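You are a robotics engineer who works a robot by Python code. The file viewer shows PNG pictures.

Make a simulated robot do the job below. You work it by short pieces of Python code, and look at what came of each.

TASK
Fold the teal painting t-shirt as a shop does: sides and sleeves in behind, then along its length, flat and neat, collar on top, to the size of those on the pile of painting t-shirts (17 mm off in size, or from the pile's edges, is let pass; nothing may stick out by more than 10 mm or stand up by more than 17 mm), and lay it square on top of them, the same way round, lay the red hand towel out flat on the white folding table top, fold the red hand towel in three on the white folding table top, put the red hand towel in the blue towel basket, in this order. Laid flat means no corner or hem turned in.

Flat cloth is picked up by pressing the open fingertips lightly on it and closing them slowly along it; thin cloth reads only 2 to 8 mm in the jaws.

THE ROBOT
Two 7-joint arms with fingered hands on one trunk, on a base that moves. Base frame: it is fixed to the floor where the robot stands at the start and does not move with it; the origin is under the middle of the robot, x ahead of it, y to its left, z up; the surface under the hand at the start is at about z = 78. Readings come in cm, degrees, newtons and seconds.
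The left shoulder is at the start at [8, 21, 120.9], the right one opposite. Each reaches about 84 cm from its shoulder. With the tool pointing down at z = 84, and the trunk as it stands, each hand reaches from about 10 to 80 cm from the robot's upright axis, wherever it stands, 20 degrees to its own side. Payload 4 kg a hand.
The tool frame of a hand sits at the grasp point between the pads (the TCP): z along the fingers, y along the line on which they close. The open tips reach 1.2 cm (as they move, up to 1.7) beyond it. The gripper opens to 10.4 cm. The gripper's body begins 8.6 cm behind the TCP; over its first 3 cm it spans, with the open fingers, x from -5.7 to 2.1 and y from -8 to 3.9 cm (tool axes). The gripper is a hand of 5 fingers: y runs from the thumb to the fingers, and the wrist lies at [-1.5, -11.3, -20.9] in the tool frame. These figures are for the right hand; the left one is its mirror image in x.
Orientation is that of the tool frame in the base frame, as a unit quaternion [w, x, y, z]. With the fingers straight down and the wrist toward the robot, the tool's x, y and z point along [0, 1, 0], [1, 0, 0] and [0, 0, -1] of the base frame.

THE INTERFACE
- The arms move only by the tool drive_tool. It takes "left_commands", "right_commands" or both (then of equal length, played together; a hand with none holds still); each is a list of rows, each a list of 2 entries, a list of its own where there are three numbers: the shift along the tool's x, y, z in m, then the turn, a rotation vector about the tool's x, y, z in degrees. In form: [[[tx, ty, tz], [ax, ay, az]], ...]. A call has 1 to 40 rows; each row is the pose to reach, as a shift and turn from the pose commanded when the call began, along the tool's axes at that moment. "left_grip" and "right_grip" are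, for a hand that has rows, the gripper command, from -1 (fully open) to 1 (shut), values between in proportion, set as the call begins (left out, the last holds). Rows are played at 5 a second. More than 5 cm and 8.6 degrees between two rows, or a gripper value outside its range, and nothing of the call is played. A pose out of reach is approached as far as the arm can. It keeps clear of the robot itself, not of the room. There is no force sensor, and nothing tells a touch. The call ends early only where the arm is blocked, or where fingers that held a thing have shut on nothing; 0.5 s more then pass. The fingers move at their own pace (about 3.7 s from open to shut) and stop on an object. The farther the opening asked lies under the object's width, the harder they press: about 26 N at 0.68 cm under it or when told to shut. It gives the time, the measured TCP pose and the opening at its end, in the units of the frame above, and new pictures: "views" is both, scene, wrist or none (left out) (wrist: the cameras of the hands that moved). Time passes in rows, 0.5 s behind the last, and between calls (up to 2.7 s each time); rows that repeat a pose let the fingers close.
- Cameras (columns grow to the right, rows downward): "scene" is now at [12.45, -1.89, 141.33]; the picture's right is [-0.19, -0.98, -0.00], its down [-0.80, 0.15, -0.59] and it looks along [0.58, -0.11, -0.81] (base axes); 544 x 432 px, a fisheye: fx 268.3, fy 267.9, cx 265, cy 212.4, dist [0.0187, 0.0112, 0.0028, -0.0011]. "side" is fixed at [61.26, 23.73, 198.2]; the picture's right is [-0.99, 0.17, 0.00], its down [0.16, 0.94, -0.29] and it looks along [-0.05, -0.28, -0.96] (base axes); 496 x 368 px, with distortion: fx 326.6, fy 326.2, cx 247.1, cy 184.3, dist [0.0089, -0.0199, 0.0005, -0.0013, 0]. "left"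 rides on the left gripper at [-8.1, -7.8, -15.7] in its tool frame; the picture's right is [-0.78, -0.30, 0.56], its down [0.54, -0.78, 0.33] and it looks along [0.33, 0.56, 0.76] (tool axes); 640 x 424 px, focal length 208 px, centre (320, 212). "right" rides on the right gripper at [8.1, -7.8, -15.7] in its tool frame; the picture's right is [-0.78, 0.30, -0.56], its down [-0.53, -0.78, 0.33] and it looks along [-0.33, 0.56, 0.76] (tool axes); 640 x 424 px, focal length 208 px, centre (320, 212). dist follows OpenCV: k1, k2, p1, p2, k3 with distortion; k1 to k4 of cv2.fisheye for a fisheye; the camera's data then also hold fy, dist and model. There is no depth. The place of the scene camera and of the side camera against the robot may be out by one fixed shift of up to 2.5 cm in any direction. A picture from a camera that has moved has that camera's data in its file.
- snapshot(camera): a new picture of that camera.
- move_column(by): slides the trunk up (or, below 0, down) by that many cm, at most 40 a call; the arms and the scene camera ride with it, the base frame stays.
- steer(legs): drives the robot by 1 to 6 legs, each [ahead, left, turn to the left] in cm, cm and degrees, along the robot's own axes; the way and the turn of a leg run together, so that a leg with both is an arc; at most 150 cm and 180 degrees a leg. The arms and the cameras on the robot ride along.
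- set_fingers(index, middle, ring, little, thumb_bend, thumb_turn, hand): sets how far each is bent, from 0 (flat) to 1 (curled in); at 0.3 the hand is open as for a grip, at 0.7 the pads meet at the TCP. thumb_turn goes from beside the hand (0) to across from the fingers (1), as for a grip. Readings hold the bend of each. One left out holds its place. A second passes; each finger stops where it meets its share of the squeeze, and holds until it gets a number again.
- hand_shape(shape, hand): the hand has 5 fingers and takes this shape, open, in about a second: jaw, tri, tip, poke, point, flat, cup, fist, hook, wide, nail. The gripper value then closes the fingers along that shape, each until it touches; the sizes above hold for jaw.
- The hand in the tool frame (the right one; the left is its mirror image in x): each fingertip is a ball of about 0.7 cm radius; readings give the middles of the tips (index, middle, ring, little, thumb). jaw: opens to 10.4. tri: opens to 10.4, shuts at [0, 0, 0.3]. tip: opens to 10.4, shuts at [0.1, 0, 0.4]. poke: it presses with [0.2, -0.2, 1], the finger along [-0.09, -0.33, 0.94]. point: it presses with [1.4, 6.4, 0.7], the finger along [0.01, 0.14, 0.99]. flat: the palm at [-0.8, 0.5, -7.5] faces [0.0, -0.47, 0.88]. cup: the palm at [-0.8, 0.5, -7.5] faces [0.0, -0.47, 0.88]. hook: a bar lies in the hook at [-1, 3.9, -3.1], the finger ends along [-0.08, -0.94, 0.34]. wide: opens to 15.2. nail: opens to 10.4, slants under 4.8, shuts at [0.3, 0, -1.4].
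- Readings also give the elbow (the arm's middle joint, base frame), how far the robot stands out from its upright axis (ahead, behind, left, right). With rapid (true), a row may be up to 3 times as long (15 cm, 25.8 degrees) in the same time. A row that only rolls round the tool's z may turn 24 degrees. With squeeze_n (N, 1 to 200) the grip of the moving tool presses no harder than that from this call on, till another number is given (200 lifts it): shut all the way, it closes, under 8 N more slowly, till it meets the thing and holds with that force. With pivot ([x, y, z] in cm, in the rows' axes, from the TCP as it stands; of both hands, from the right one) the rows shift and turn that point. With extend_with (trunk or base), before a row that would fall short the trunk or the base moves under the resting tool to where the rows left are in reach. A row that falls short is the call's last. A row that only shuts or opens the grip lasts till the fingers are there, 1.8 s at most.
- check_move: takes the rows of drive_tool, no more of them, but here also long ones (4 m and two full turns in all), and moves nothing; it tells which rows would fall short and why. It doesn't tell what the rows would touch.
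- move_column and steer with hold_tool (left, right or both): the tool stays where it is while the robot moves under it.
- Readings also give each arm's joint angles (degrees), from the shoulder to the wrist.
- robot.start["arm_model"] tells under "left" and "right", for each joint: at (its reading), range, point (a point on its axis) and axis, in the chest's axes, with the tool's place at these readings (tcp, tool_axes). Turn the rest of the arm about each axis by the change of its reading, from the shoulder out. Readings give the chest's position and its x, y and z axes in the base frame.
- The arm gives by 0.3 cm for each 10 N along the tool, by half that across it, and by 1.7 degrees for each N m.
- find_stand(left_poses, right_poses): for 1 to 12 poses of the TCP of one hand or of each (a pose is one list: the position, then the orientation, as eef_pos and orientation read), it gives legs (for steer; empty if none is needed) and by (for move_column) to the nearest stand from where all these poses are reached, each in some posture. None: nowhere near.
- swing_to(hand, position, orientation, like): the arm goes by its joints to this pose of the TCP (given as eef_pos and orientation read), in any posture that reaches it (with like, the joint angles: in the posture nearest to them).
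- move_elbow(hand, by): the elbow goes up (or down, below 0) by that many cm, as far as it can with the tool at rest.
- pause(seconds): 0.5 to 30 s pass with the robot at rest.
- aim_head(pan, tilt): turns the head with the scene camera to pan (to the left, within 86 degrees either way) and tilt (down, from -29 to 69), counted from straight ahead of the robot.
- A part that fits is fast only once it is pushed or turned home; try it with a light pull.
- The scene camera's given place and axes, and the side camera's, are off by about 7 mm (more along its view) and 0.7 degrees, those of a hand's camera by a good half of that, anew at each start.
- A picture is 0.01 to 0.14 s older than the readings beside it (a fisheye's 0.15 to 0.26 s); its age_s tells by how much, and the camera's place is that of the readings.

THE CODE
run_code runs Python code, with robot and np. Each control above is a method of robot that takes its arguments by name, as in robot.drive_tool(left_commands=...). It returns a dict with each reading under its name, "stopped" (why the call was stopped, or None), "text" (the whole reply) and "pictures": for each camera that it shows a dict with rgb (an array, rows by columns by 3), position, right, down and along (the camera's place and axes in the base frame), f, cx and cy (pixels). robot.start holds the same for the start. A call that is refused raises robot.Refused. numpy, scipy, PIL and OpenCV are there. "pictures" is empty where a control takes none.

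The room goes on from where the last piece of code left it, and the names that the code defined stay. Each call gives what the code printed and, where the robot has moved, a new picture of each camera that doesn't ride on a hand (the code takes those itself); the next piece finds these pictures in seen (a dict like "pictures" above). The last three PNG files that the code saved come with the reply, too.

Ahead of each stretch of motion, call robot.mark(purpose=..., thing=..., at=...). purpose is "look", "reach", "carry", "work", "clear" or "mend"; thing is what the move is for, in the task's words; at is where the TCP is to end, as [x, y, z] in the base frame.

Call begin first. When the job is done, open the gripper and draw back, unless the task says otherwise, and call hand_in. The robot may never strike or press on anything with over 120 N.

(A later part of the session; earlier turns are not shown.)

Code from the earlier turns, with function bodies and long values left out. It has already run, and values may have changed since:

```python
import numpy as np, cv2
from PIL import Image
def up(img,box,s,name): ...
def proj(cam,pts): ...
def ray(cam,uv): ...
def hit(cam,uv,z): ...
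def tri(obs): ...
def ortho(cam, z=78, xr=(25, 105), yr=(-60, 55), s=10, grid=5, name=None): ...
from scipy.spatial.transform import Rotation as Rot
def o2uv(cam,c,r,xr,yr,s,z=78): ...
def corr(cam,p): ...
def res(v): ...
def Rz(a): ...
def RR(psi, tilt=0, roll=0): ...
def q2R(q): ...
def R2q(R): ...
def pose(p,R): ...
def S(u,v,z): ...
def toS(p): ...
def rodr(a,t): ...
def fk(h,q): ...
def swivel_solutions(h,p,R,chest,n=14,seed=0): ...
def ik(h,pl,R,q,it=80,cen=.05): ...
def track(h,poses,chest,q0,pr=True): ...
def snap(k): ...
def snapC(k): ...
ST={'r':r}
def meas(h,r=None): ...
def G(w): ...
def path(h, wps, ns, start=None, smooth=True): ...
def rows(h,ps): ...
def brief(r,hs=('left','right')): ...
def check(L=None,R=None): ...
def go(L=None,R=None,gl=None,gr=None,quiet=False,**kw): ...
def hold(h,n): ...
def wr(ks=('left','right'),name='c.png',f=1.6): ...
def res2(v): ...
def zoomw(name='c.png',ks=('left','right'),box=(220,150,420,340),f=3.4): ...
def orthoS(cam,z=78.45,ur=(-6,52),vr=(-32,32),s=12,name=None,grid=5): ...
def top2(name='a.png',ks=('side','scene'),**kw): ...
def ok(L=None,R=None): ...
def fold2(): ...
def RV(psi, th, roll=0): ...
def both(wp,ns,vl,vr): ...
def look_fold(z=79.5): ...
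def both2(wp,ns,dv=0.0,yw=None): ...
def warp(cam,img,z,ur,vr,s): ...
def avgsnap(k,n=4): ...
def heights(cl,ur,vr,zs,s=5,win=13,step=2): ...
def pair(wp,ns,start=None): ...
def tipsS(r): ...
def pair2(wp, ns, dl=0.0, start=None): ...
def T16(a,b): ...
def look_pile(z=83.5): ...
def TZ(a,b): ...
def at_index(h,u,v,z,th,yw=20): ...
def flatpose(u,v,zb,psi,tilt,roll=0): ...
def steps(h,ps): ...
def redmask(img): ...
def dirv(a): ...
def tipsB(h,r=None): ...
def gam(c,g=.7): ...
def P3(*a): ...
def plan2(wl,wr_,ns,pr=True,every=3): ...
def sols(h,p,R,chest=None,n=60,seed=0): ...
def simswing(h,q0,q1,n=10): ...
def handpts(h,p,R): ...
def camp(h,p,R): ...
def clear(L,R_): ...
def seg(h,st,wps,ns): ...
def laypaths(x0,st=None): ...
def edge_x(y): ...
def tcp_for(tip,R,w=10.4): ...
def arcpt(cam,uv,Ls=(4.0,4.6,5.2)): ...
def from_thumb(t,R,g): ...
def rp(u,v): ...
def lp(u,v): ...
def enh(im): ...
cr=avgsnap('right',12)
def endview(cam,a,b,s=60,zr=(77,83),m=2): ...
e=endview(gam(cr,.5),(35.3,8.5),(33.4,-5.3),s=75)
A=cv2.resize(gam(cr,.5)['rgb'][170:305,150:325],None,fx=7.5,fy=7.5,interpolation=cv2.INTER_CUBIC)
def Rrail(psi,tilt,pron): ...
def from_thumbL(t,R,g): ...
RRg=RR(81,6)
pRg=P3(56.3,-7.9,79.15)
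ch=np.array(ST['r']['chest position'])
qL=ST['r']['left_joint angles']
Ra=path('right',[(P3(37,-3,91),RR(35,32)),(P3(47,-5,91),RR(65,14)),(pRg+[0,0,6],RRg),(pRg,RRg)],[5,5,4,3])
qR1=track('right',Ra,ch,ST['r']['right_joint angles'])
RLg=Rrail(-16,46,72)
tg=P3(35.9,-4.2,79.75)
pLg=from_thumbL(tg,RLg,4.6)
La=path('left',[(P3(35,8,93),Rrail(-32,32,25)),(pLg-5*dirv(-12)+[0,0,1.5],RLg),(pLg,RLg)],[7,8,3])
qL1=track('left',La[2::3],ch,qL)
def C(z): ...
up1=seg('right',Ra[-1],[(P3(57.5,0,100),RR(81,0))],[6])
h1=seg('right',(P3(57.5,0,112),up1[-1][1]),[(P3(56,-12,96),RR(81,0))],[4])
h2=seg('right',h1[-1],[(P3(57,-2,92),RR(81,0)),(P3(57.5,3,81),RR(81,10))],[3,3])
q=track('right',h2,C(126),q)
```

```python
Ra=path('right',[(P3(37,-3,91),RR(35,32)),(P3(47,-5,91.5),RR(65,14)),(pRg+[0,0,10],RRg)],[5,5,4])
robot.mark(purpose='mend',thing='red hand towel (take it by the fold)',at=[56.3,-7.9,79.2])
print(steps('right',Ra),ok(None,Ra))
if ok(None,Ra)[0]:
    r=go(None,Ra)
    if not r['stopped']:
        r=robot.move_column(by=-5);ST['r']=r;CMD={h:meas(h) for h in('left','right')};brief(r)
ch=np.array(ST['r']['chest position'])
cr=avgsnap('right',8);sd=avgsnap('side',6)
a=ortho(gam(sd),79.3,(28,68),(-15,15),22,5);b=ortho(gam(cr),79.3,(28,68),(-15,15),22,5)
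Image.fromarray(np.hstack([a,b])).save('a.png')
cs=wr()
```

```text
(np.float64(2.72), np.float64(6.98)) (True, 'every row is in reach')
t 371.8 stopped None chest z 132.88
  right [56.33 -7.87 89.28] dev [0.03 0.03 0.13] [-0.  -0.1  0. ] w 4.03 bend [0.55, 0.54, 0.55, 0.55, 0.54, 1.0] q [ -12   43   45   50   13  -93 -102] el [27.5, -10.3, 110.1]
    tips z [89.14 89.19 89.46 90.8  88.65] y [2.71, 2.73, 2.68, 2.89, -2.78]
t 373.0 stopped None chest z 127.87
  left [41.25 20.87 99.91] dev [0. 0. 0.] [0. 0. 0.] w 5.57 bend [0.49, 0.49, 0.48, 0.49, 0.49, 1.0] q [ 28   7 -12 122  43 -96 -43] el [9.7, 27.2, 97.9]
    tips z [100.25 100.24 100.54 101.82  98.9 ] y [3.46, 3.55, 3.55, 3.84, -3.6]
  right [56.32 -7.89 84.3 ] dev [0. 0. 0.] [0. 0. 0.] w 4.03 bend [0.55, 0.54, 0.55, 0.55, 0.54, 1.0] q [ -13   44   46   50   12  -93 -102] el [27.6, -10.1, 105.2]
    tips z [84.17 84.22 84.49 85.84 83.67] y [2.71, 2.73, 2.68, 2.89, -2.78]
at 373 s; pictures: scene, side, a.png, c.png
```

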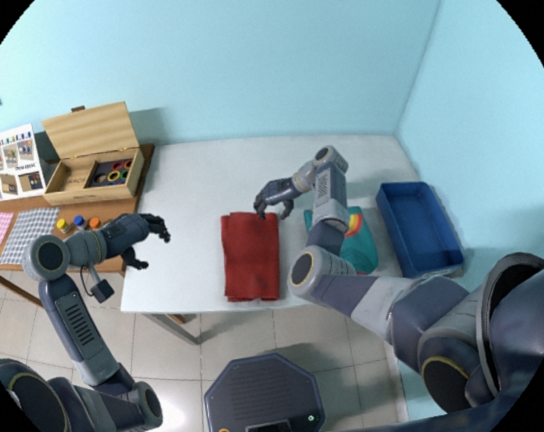

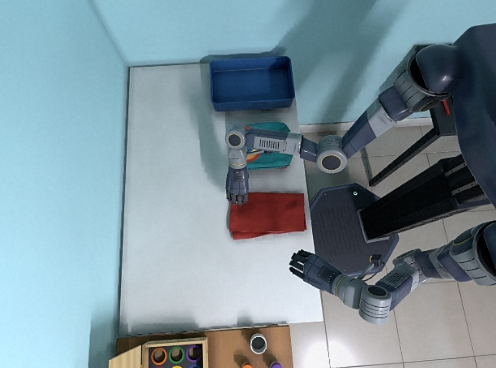

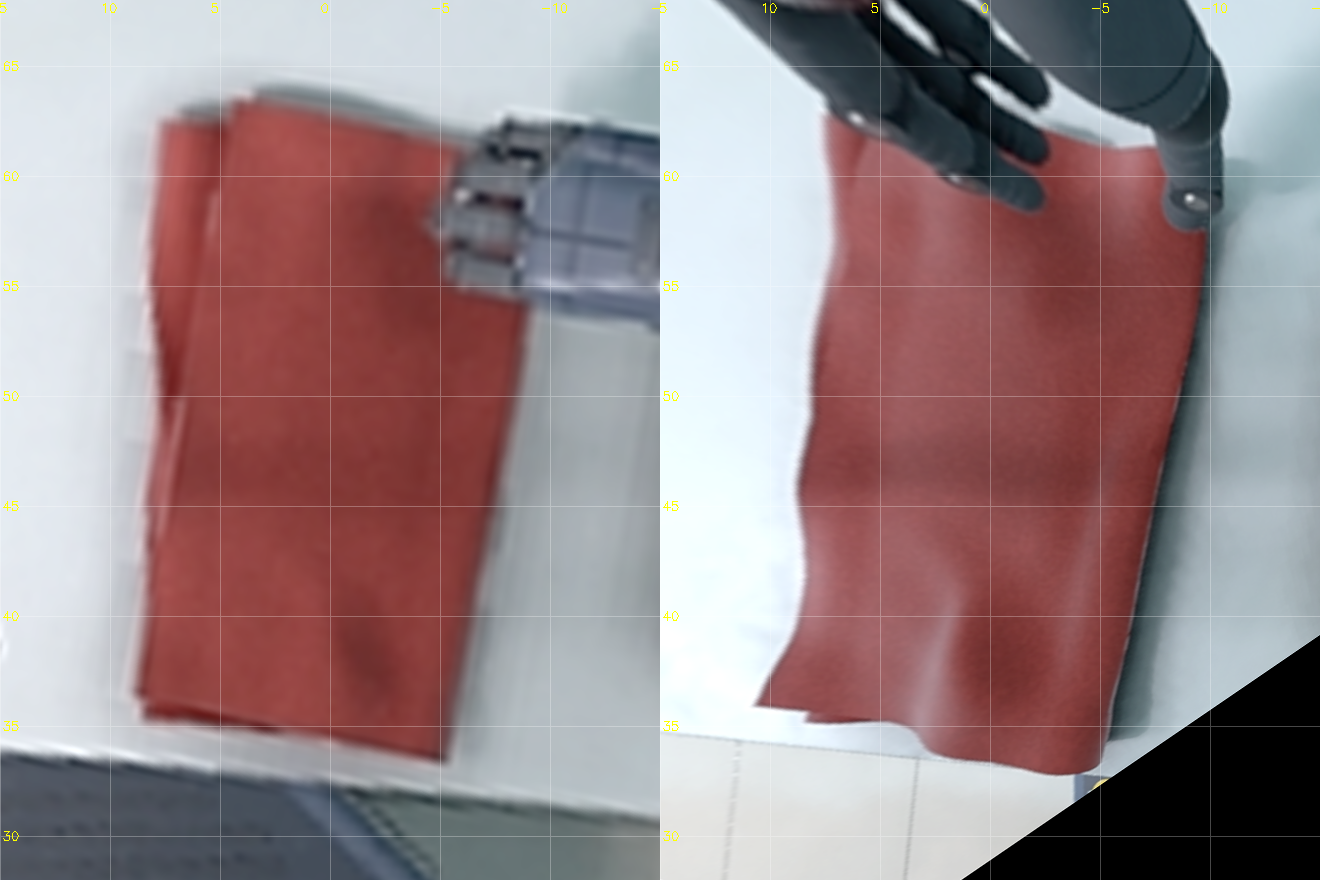

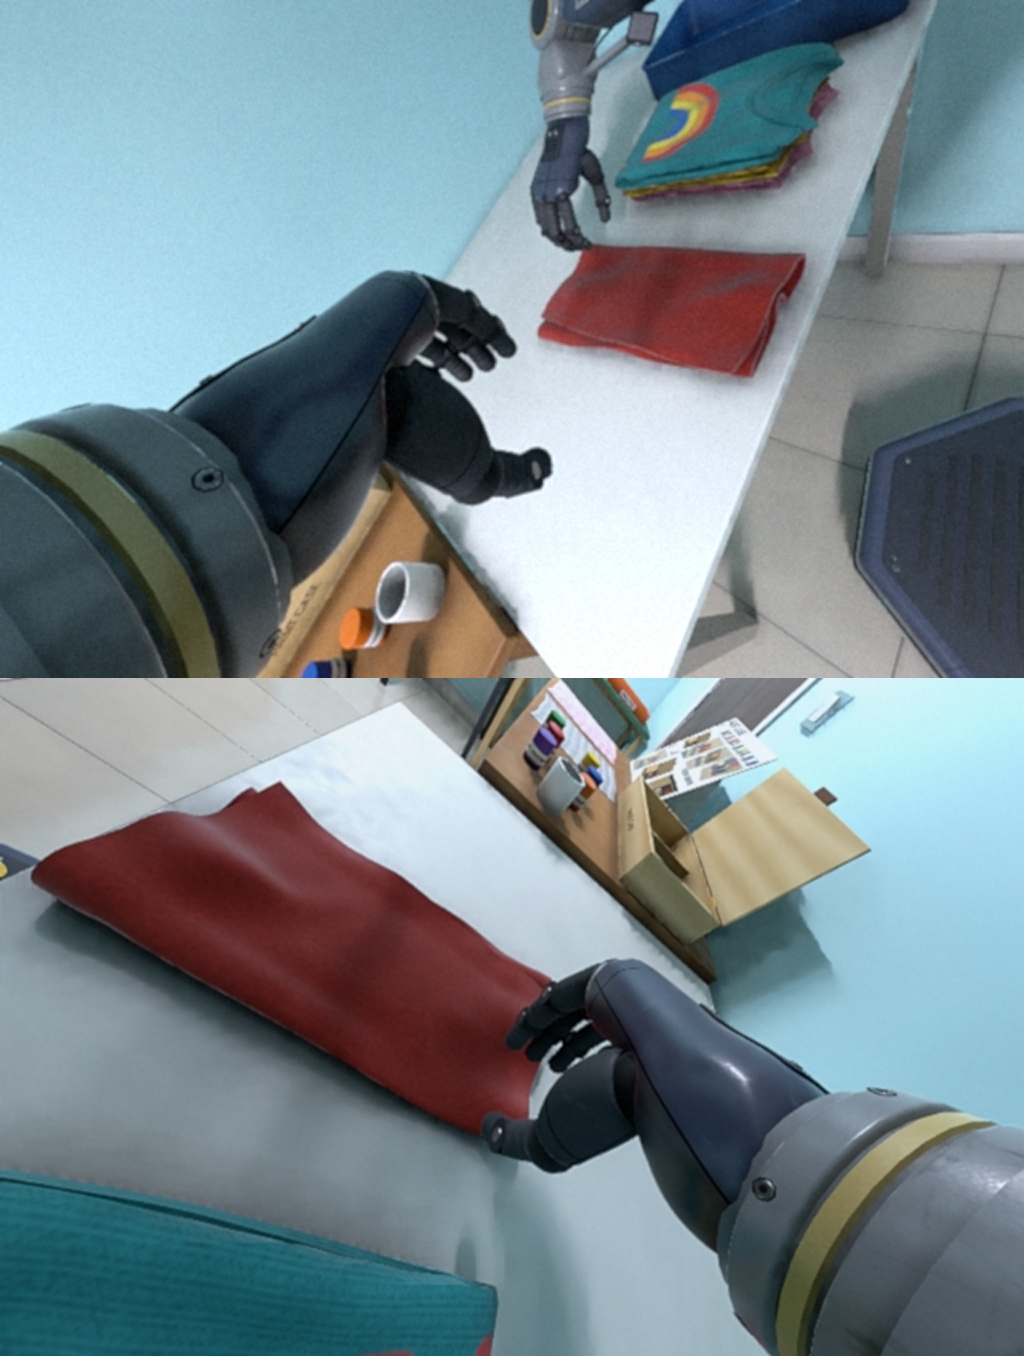

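```python
q0=np.array(ST['r']['right_joint angles']);p,R=CMD['right']
qt,e=ik('right',p-ch,R,[22,45,-45,50,72,-70,-80]);print(qt.round(),e)
simswing('right',q0,qt,8)
# elbow orbit
q=q0.copy()
for t in np.linspace(0,1,9):
    q,e=ik('right',p-ch,R,q0+(qt-q0)*t,cen=0);print(q.round(),(fk('right',q)[2][3]+ch).round(1))
```

```text
[ 28.  46. -53.  49.  78. -72. -82.] 1.5527381680244808e-14
0.0 tcp [56. -8. 85.] z-axis [ 0.   0.1 -1. ] cam [ 47. -16.  99.] wrist [ 55. -22. 104.] elbow [ 28. -10. 105.]
0.1 tcp [59. -9. 87.] z-axis [ 0.1  0.1 -1. ] cam [ 48. -16. 101.] wrist [ 56. -22. 106.] elbow [ 28. -12. 105.]
0.2 tcp [61. -9. 89.] z-axis [ 0.2  0.1 -1. ] cam [ 49. -16. 102.] wrist [ 57. -22. 108.] elbow [ 28. -14. 105.]
0.4 tcp [62. -8. 90.] z-axis [ 0.2  0.1 -1. ] cam [ 50. -16. 103.] wrist [ 58. -22. 109.] elbow [ 28. -16. 105.]
0.5 tcp [62. -8. 90.] z-axis [ 0.2  0.1 -1. ] cam [ 50. -16. 103.] wrist [ 58. -21. 109.] elbow [ 28. -19. 105.]
0.6 tcp [62. -8. 90.] z-axis [ 0.2  0.1 -1. ] cam [ 50. -16. 103.] wrist [ 58. -21. 109.] elbow [ 28. -21. 105.]
0.8 tcp [61. -8. 88.] z-axis [ 0.2  0.1 -1. ] cam [ 49. -16. 102.] wrist [ 57. -21. 108.] elbow [ 28. -23. 106.]
0.9 tcp [59. -8. 87.] z-axis [ 0.1  0.1 -1. ] cam [ 48. -16. 101.] wrist [ 57. -21. 106.] elbow [ 27. -25. 106.]
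1.0 tcp [56. -8. 84.] z-axis [ 0.   0.1 -1. ] cam [ 47. -16.  99.] wrist [ 56. -21. 104.] elbow [ 26. -27. 106.]
[ -12.   44.   46.   49.   12.  -93. -102.] [ 27.8 -10.2 105.4]
[ -8.  42.  34.  49.  21. -92. -99.] [ 27.  -12.1 104.4]
[ -3.  40.  22.  49.  29. -90. -95.] [ 26.4 -14.2 103.7]
[  3.  39.   9.  49.  37. -88. -92.] [ 26.  -16.3 103.4]
[  8.  39.  -3.  49.  45. -86. -90.] [ 25.7 -18.5 103.3]
[ 14.  39. -16.  49.  53. -83. -87.] [ 25.5 -20.7 103.5]
[ 20.  41. -29.  49.  61. -80. -85.] [ 25.6 -22.9 104.1]
[ 24.  43. -41.  49.  70. -76. -83.] [ 25.8 -25.1 105. ]
[ 28.  46. -53.  49.  78. -72. -82.] [ 26.2 -27.1 106.2]
at 373 s; pictures: none, as the robot has not moved
```

```python
ph=pRg+[0,0,3.6]
qt,e=ik('right',ph-ch,RRg,[28,46,-53,49,78,-72,-82])
r=robot.swing_to(hand='right',position=[float(v) for v in ph],orientation=[float(v) for v in R2q(RRg)],like=[float(v) for v in qt])
ST['r']=r;CMD={h:meas(h) for h in('left','right')};brief(r,['right'])
RLg=Rrail(-20,46,64)
AX=dirv(-12)
t0=P3(31.6,-2.9,79.55)
pL0=from_thumbL(t0,RLg,4.6)
La=path('left',[(P3(35,9,91),Rrail(-34,32,22)),(pL0-1.0*AX+[0,1.5,2.5],Rrail(-21,45,58)),(pL0,RLg)],[6,6,3])
Rd=[CMD['right']]*9+path('right',[(pRg+[0,0,1],RRg),(pRg+[0,0,-.1],RRg)],[4,2])
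print(steps('left',La),ok(La,Rd));track('left',La[2::3],ch,ST['r']['left_joint angles'])
clear(La,Rd)
for p,R in La: print(np.round(p+R@[0,-2.3,.25],1),end=' ')
```

```text
t 376.8 stopped None chest z 127.91
  right [56.29 -7.92 82.74] dev [0. 0. 0.] [0. 0. 0.] w 4.03 bend [0.55, 0.54, 0.55, 0.55, 0.54, 1.0] q [ 28  44 -50  47  77 -72 -84] el [26.0, -26.5, 105.6]
    tips z [82.6  82.65 82.91 84.25 82.11] y [2.71, 2.73, 2.68, 2.89, -2.78]
(np.float64(2.93), np.float64(6.24)) (True, 'every row is in reach')
l [38. 15. 95.] err 0.0 [ 14 -25 -12 129  33 -58 -58] elbow [ -6.  23. 102.] margin 18@4
l [35.  9. 91.] err 0.0 [ -1 -41 -19 117  26 -11 -64] elbow [-12.  27. 106.] margin 25@2
l [33.  2. 87.] err 0.0 [ 13 -43 -41  96  20  19 -86] elbow [-12.  22. 107.] margin 23@2
l [31. -3. 83.] err 0.0 [  27  -35  -60   67   19   47 -101] elbow [ -8.  19. 104.] margin 30@2
l [32. -5. 80.] err 0.0 [  40  -33  -68   54   13   53 -102] elbow [ -6.  17. 103.] margin 32@2
camL-handR [44.6 43.6 42.8 42.3 41.9 41.8 41.7 41.9 42.3 42.7 42.8 42.7 42.6 42.3
 41.7]
camR-handL [33.6 31.9 30.4 28.9 27.6 26.4 25.3 24.3 23.6 22.7 21.8 21.2 20.7 20.1
 19.6]
[38.5 20.4 97.5] [37.4 18.4 95.9] [36.3 16.5 94.3] [35.4 14.5 92.7] [34.5 12.5 91.2] [33.8 10.5 89.7] [33.1  8.4 88.3] [32.3  6.1 86.8] [31.7  3.7 85.4] [31.1  1.6 84.1] [30.7 -0.2 82.9] [30.6 -1.3 81.9] [30.7 -2.1 81. ] [31.1 -2.7 80.2] [31.6 -2.9 79.6]
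at 377 s; pictures: scene, side
```

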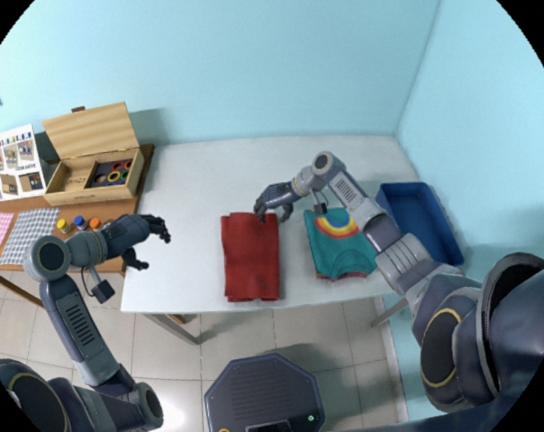

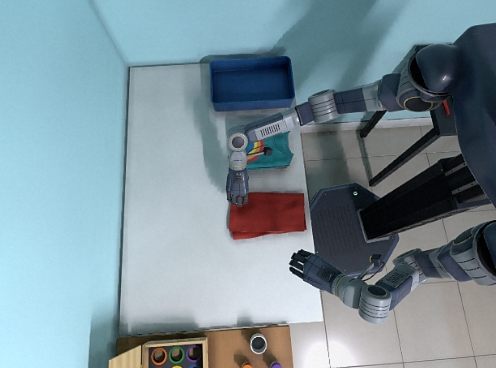

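```python
gL=5.5
pL0=from_thumbL(t0,RLg,gL)
La=path('left',[(P3(35,9,91),Rrail(-34,32,22)),(pL0-1.0*AX+[0,1.0,2.8],Rrail(-21,45,58)),(pL0,RLg)],[6,6,3])
robot.mark(purpose='mend',thing='red hand towel (take it by the fold)',at=[float(v) for v in pL0.round(1)])
if ok(La,Rd)[0]: r=go(La,Rd,gl=G(4.0))
print(tipsB('left'),tipsB('right'))
cs=wr()
```

```text
t 380.6 stopped None chest z 127.83
  left [32.59 -5.36 80.49] dev [ 0.01 -0.03 -0.01] [ 0.  -0.2 -0.2] w 3.84 bend [0.55, 0.55, 0.54, 0.54, 0.55, 1.0] q [  37  -27  -78   54   30   55 -110] el [-3.7, 19.3, 101.2]
    tips z [80.73 82.22 83.89 85.64 79.46] y [2.61, 2.71, 2.83, 2.96, -2.85]
  right [56.35 -7.9  79.51] dev [0.05 0.   0.46] [0.1 0.  0. ] w 4.06 bend [0.55, 0.55, 0.55, 0.55, 0.54, 1.0] q [ 24  44 -49  39  78 -69 -90] el [26.5, -25.4, 105.5]
    tips z [79.38 79.41 79.68 81.03 78.88] y [2.71, 2.76, 2.68, 2.89, -2.79]
[[34.  -7.6 80.7]
 [34.3 -7.1 82.2]
 [34.3 -6.6 83.9]
 [33.4 -6.5 85.6]
 [31.7 -2.8 79.5]] [[ 56.1  -5.1  79.4]
 [ 57.9  -5.3  79.4]
 [ 59.6  -5.7  79.7]
 [ 61.   -5.8  81. ]
 [ 55.8 -10.6  78.9]]
at 381 s; pictures: scene, side, c.png
```

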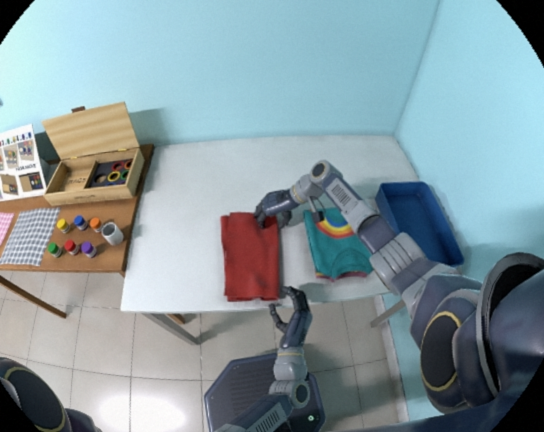

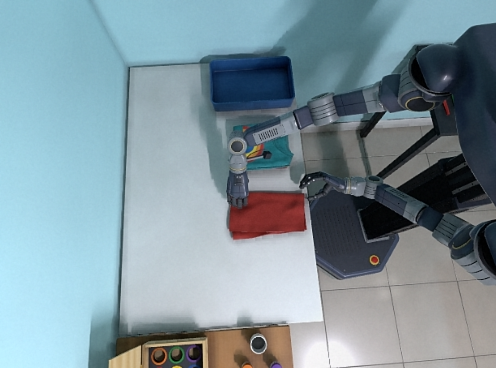

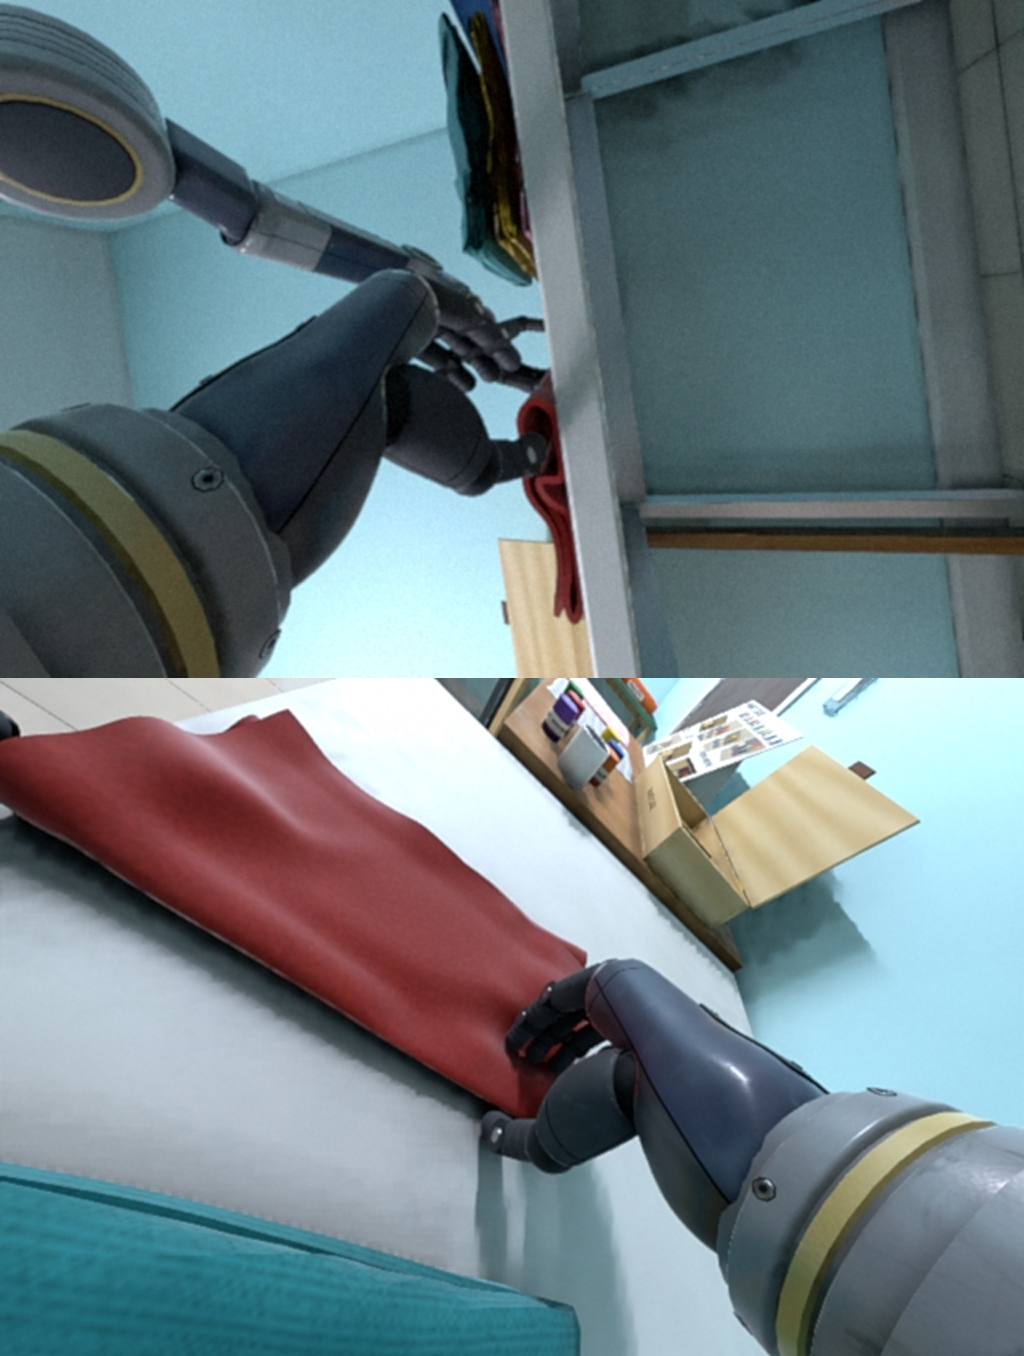

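```python
cl=avgsnap('left',10);sc=avgsnap('scene',6);sd=avgsnap('side',6)
e=endview(gam(cl,.5),(35.3,8.5),(33.4,-5.3),s=70,zr=(76,84),m=3)
A=cv2.resize(gam(sc)['rgb'][255:335,235:325],None,fx=7,fy=7,interpolation=cv2.INTER_CUBIC)
B=ortho(gam(sd),79.6,(26,42),(-12,6),35,2)
Image.fromarray(e).save('a.png');Image.fromarray(np.hstack([A,B])).save('b.png')
print(cl['position'])
```

```text
[14.21719652 -7.37822715 75.37207976]
at 381 s; pictures: a.png, b.png
```

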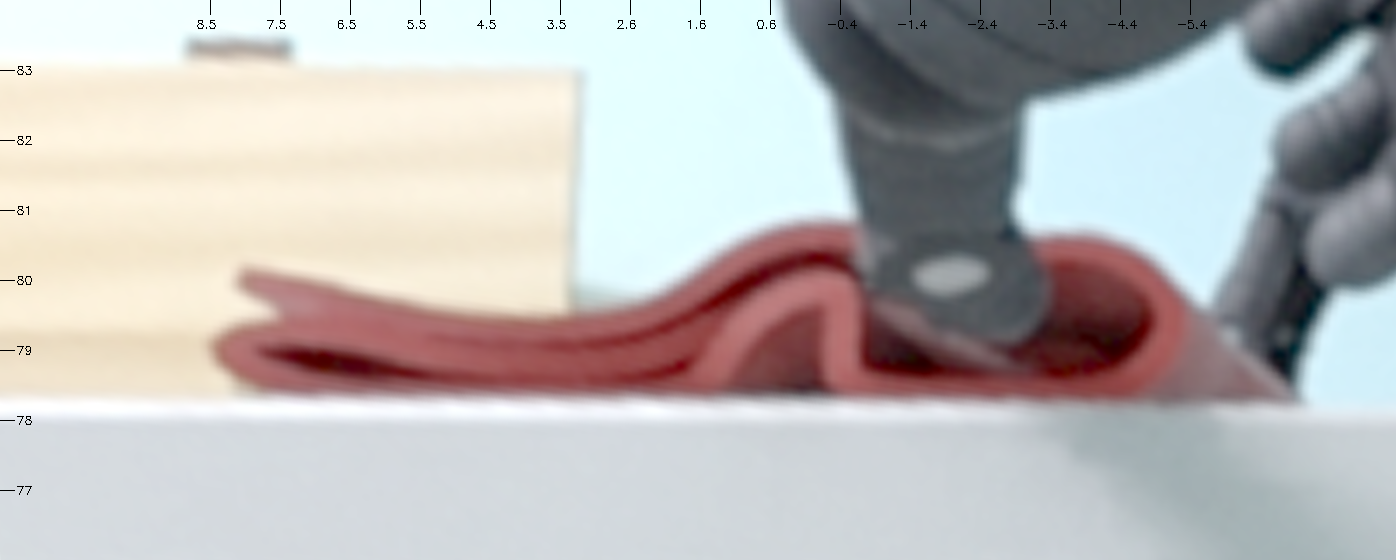

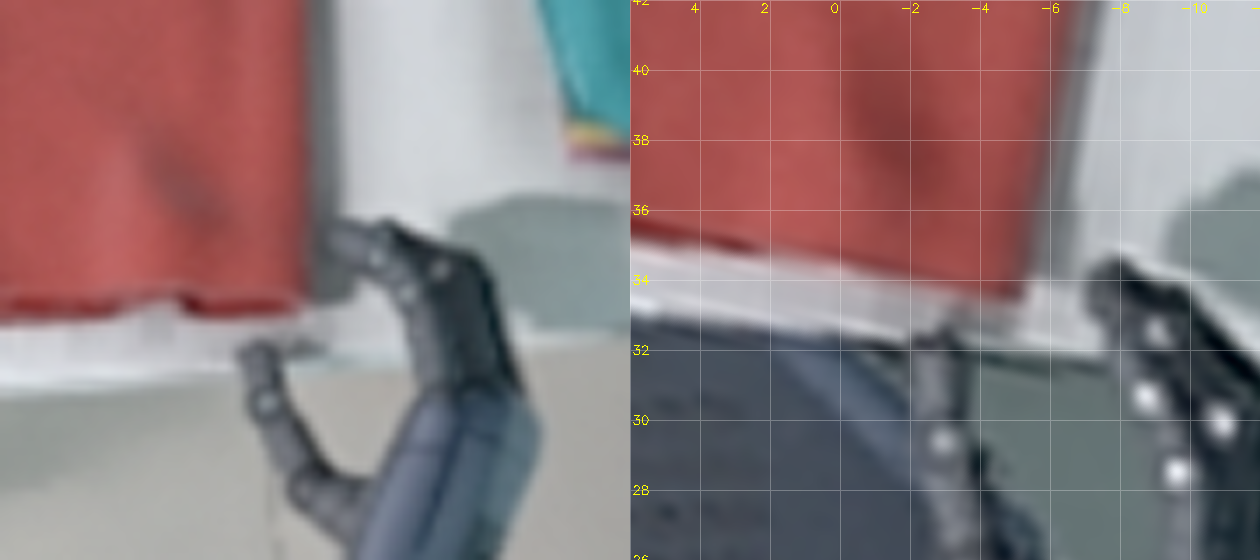

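```python
ts=[P3(32.4,-3.35,79.52),P3(33.2,-3.55,79.52),P3(33.9,-3.65,79.52),P3(34.6,-3.8,79.6),P3(35.3,-4.0,79.85),P3(35.8,-4.2,80.05)]
I_=[(from_thumbL(t,RLg,5.6),RLg) for t in ts]
if ok(I_,None)[0]: r=go(I_,None)
print(tipsB('left'))
cl=avgsnap('left',8);sc=avgsnap('scene',6);sd=avgsnap('side',6)
e=endview(gam(cl,.5),(35.3,8.5),(33.4,-5.3),s=70,zr=(76,84),m=3)
A=cv2.resize(gam(sc)['rgb'][255:335,235:325],None,fx=7,fy=7,interpolation=cv2.INTER_CUBIC)
B=ortho(gam(sd),79.6,(26,42),(-12,6),35,2)
Image.fromarray(e).save('a.png');Image.fromarray(np.hstack([A,B])).save('b.png')
```

```text
t 383.0 stopped None chest z 127.84
  left [36.7  -6.61 81.07] dev [-0.1   0.07  0.05] [-0.1 -0.2 -0.3] w 3.84 bend [0.55, 0.55, 0.54, 0.54, 0.55, 1.0] q [  49  -26  -87   52   30   51 -110] el [-1.5, 17.5, 100.8]
    tips z [81.31 82.8  84.47 86.22 80.04] y [2.61, 2.71, 2.83, 2.96, -2.85]
[[38.1 -8.9 81.3]
 [38.4 -8.3 82.8]
 [38.4 -7.8 84.5]
 [37.5 -7.7 86.2]
 [35.8 -4.1 80. ]]
at 383 s; pictures: scene, side, a.png, b.png
```

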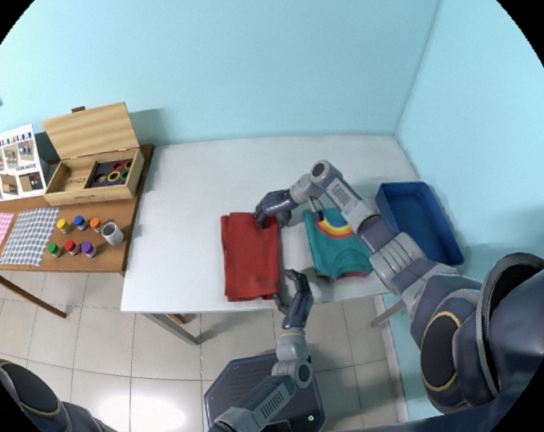

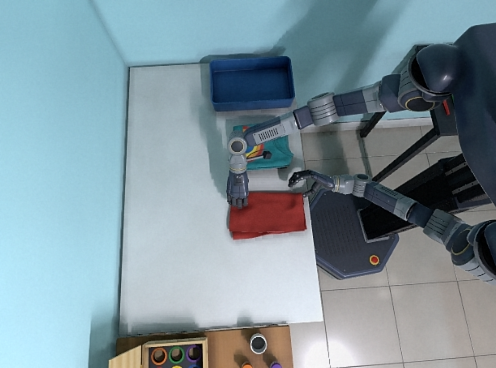

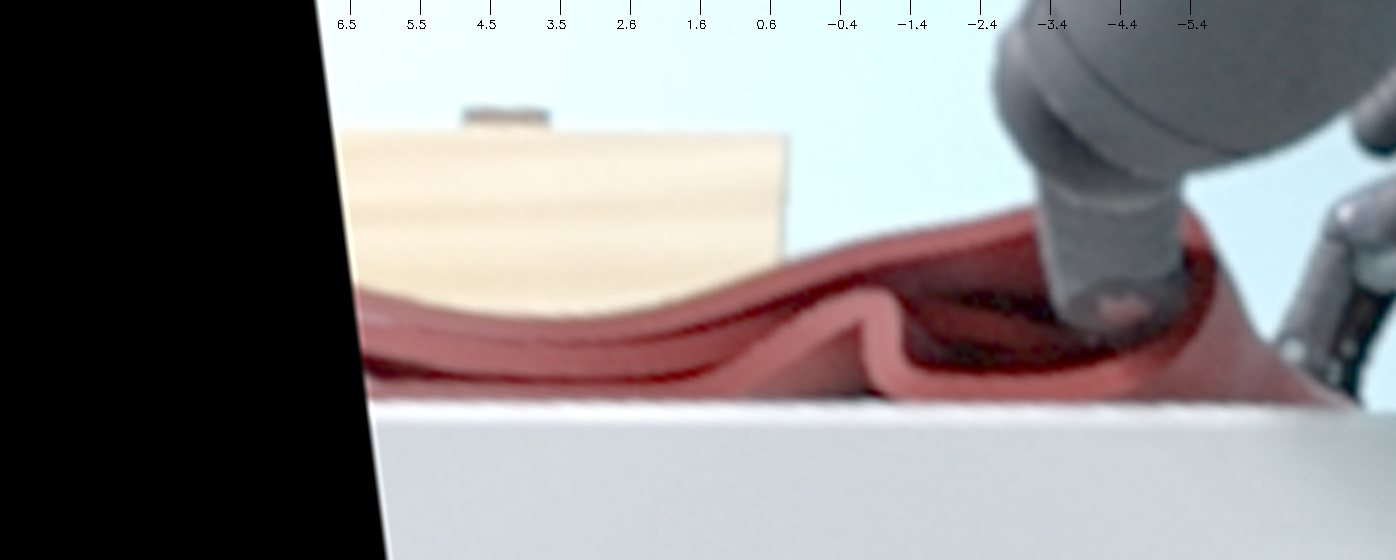

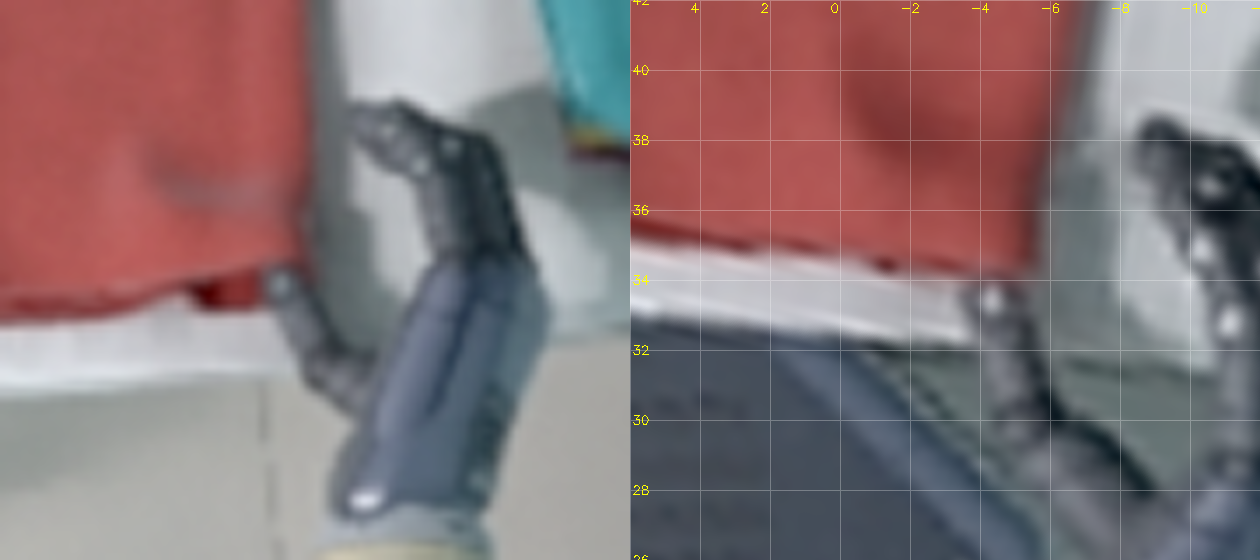

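```python
pl,Rl=CMD['left'];pr,Rr_=CMD['right']
plc=pl-Rl[:,1]*2.0+AX*.6+[0,0,.2];prc=pr+dirv(81)*1.2
L=path('left',[(plc,Rl),(plc,Rl)],[7,3],smooth=False);R_=path('right',[(prc,Rr_),(prc,Rr_)],[7,3],smooth=False)
if ok(L,R_)[0]: r=go(L,R_,gl=1,gr=1)
print(tipsB('left'),tipsB('right'))
cs=wr()
sd=avgsnap('side',4);ortho(gam(sd),79.3,(28,68),(-15,15),22,5,'a.png');
```

```text
t 385.4 stopped None chest z 127.84
  left [36.47 -5.09 80.59] dev [-0.05  0.02  0.  ] [-0.1 -0.2 -0.3] w 0.0 bend [0.69, 0.71, 0.72, 0.72, 0.7, 1.0] q [  44  -24  -83   54   31   51 -110] el [-1.8, 18.9, 100.5]
    tips z [79.94 81.7  83.14 84.79 80.07] y [0.26, 0.03, -0.03, 0.21, -0.83]
  right [56.74 -6.61 79.59] dev [0.25 0.1  0.54] [ 0.4 -0.2 -0.1] w 0.0 bend [0.69, 0.7, 0.72, 0.72, 0.68, 1.0] q [ 22  45 -49  39  79 -68 -90] el [26.8, -24.9, 105.6]
    tips z [79.17 79.23 79.65 80.77 79.21] y [0.6, 0.72, 0.16, 0.2, -1.08]
[[36.8 -5.5 79.9]
 [37.  -4.4 81.7]
 [36.9 -3.9 83.1]
 [36.2 -3.9 84.8]
 [36.4 -4.3 80.1]] [[56.2 -5.9 79.2]
 [57.8 -6.  79.2]
 [59.5 -6.9 79.6]
 [61.  -7.2 80.8]
 [56.5 -7.6 79.2]]
at 385 s; pictures: scene, side, c.png, a.png
```

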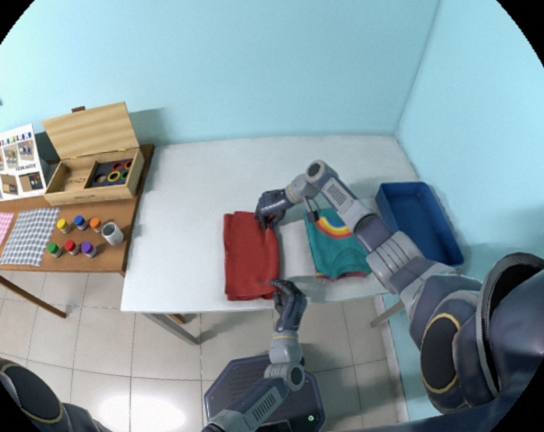

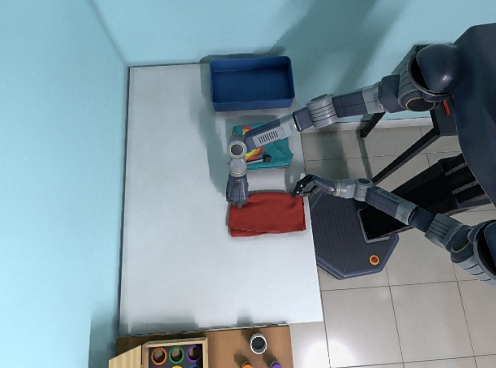

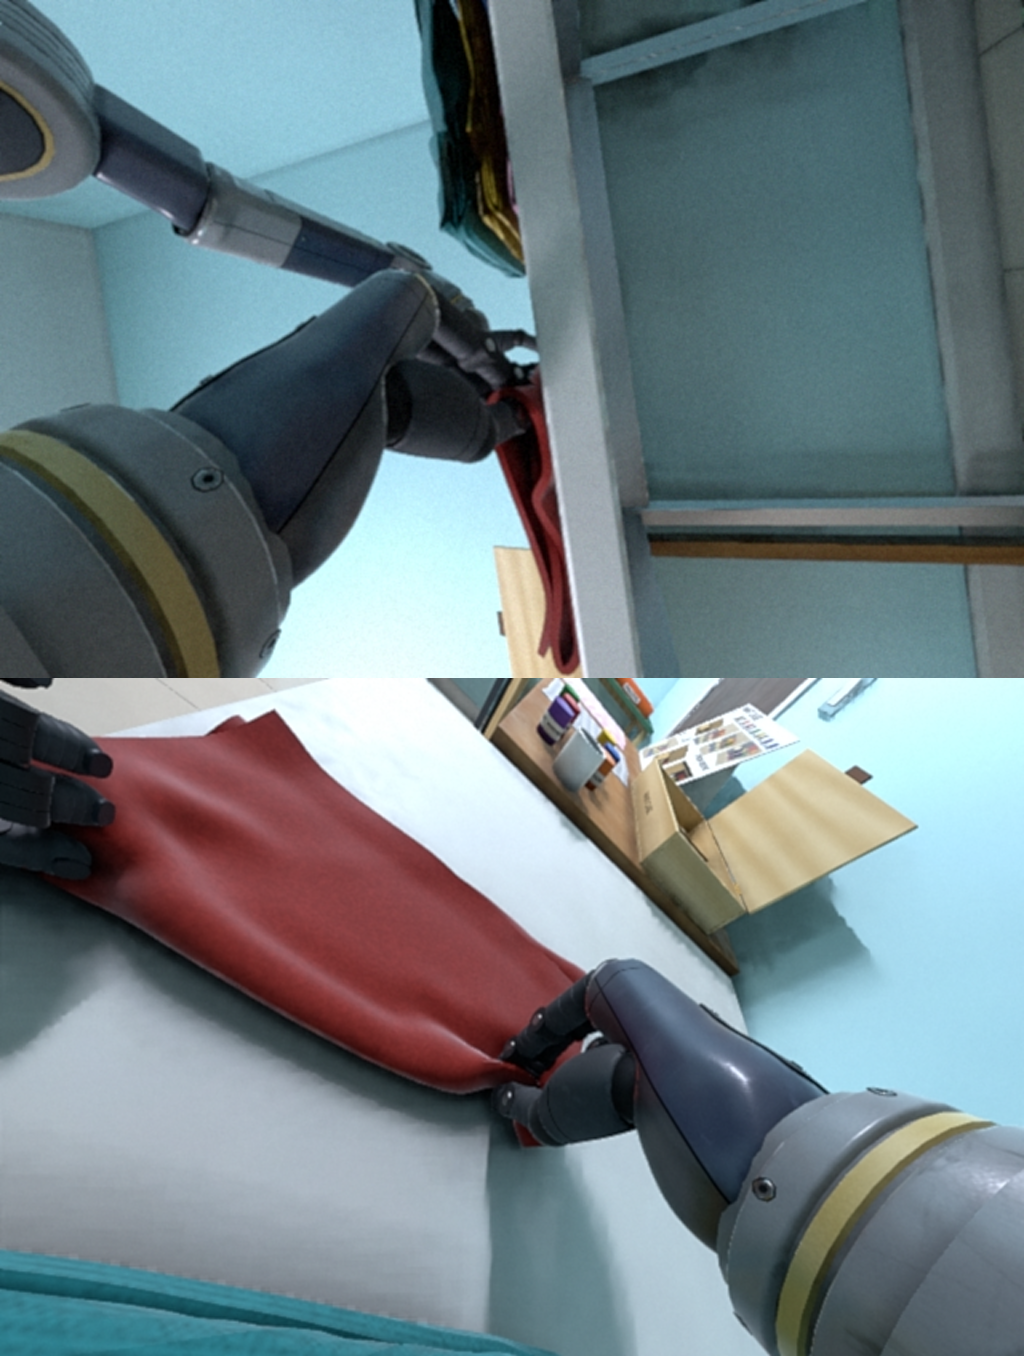

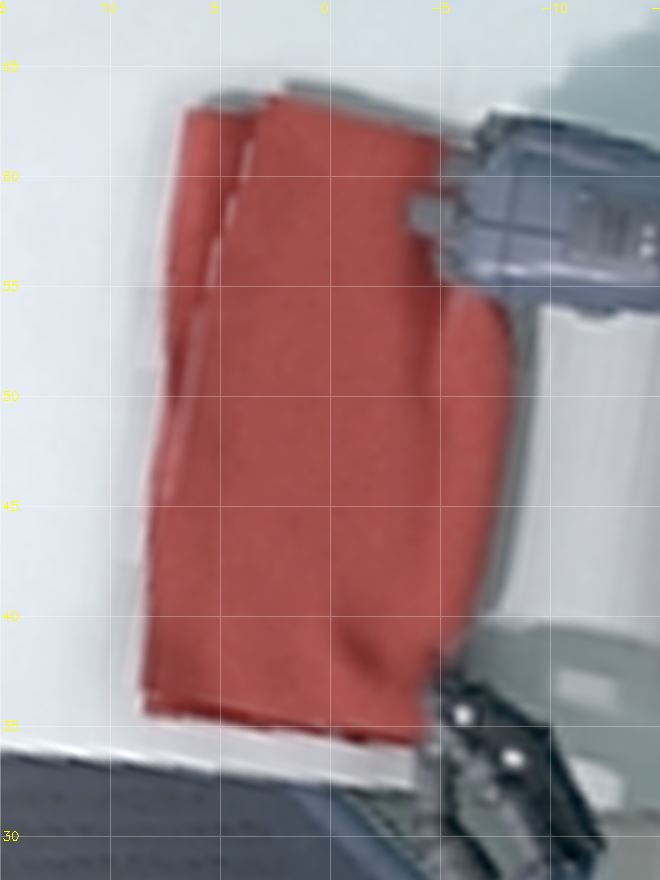

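```python
L,R_=plan2([(P3(36.7,-4.3,84),Rrail(-20,46,50)),(P3(37.2,-1.5,89),Rrail(-20,46,30)),(P3(38,3.5,95),Rrail(-22,46,10)),(P3(38.3,4.5,99.5),Rrail(-22,46,0))],
           [(P3(56.6,-6.2,83.2),RR(82,4)),(P3(57,-3.5,88.2),RR(83,2)),(P3(57.8,1.5,94.2),RR(84,0)),(P3(58.1,2.7,98.7),RR(84,0))],[3,3,4,3],every=3)
clear(L,R_)
robot.mark(purpose='mend',thing='red hand towel (lift it by the fold)',at=[58.1,2.7,98.7])
if ok(L,R_)[0]:
    r=go(L[:6],R_[:6]);cs=wr(name='b.png')
    gl_=r['left_fingertips'][0][1]-r['left_fingertips'][4][1];gr_=r['right_fingertips'][0][1]-r['right_fingertips'][4][1];print('gaps',gl_,gr_)
    if gl_>.95 and gr_>1.1 and not r['stopped']:
        r=go(L[6:],R_[6:]);cs=wr()
```

```text
(np.float64(2.12), np.float64(6.67)) (np.float64(2.11), np.float64(0.75)) (True, 'every row is in reach')
sep [20.1 20.  20.  20.  19.9 19.9 19.9 19.9 19.9 19.9 19.9 19.9 19.9]
l [37. -4. 84.] err 0.0 [  32  -28  -68   70   30   40 -100] elbow [ -5.  20. 102.] margin 37@2
l [37. -2. 89.] err 0.0 [ 17 -31 -53  90  40  26 -91] elbow [ -8.  23. 103.] margin 34@2
l [38.  3. 94.] err 0.0 [  7 -35 -38 107  46  11 -80] elbow [-10.  25. 104.] margin 31@2
l [38.  4. 98.] err 0.0 [ 12 -39 -35 117  42  -3 -67] elbow [-11.  23. 105.] margin 27@2
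r [57. -6. 83.] err 0.0 [ 24  47 -53  45  78 -70 -82] elbow [ 27. -26. 107.] margin 43@4
r [57. -4. 88.] err 0.0 [ 23  52 -59  52  80 -72 -71] elbow [ 29. -27. 109.] margin 43@6
r [58.  1. 93.] err 0.0 [ 19  59 -61  54  81 -72 -62] elbow [ 32. -26. 111.] margin 43@6
r [58.  3. 97.] err 0.0 [ 17  64 -63  55  84 -74 -57] elbow [ 33. -25. 114.] margin 41@6
camL-handR [37.9 37.9 37.9 38.  38.  37.9 37.9 37.9 37.8 37.8 37.7 37.6 37.5]
camR-handL [16.6 16.9 17.3 17.6 17.9 18.1 18.2 18.4 18.4 18.4 18.3 18.3 18.2]
t 387.2 stopped None chest z 127.91
  left [37.15 -1.45 89.02] dev [-0.05  0.05  0.02] [-0.2 -0.3 -0.2] w 0.0 bend [0.69, 0.71, 0.72, 0.72, 0.71, 1.0] q [ 12 -29 -52  90  46  28 -94] el [-7.0, 24.3, 102.2]
    tips z [88.61 89.49 90.42 91.94 88.32] y [0.26, 0.03, -0.03, 0.21, -0.84]
  right [56.99 -3.51 88.26] dev [-0.01 -0.01  0.06] [0.1 0.3 0.2] w 0.0 bend [0.69, 0.7, 0.72, 0.72, 0.68, 1.0] q [ 22  50 -52  54  74 -75 -71] el [28.7, -25.8, 107.6]
    tips z [87.8  87.81 88.24 89.39 87.97] y [0.6, 0.63, -0.04, 0.2, -1.07]
gaps 1.1 1.67
t 389.8 stopped None chest z 127.75
  left [38.2   4.55 99.53] dev [-0.1   0.05  0.03] [ 0.  -0.4 -0.2] w 0.0 bend [0.69, 0.71, 0.72, 0.72, 0.71, 1.0] q [ 17 -42 -36 121  54  -9 -79] el [-12.1, 20.9, 106.5]
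    tips z [ 99.44  99.29  99.52 100.49  98.68] y [0.26, 0.03, -0.03, 0.21, -0.84]
  right [58.1   2.71 98.72] dev [0.   0.01 0.02] [ 0.   0.1 -0.1] w 0.0 bend [0.69, 0.7, 0.72, 0.72, 0.68, 1.0] q [ 14  61 -51  58  75 -80 -55] el [33.3, -23.7, 112.2]
    tips z [98.23 98.25 98.71 99.86 98.47] y [0.6, 0.63, -0.04, 0.2, -1.07]
at 390 s; pictures: scene, side, b.png, c.png
```

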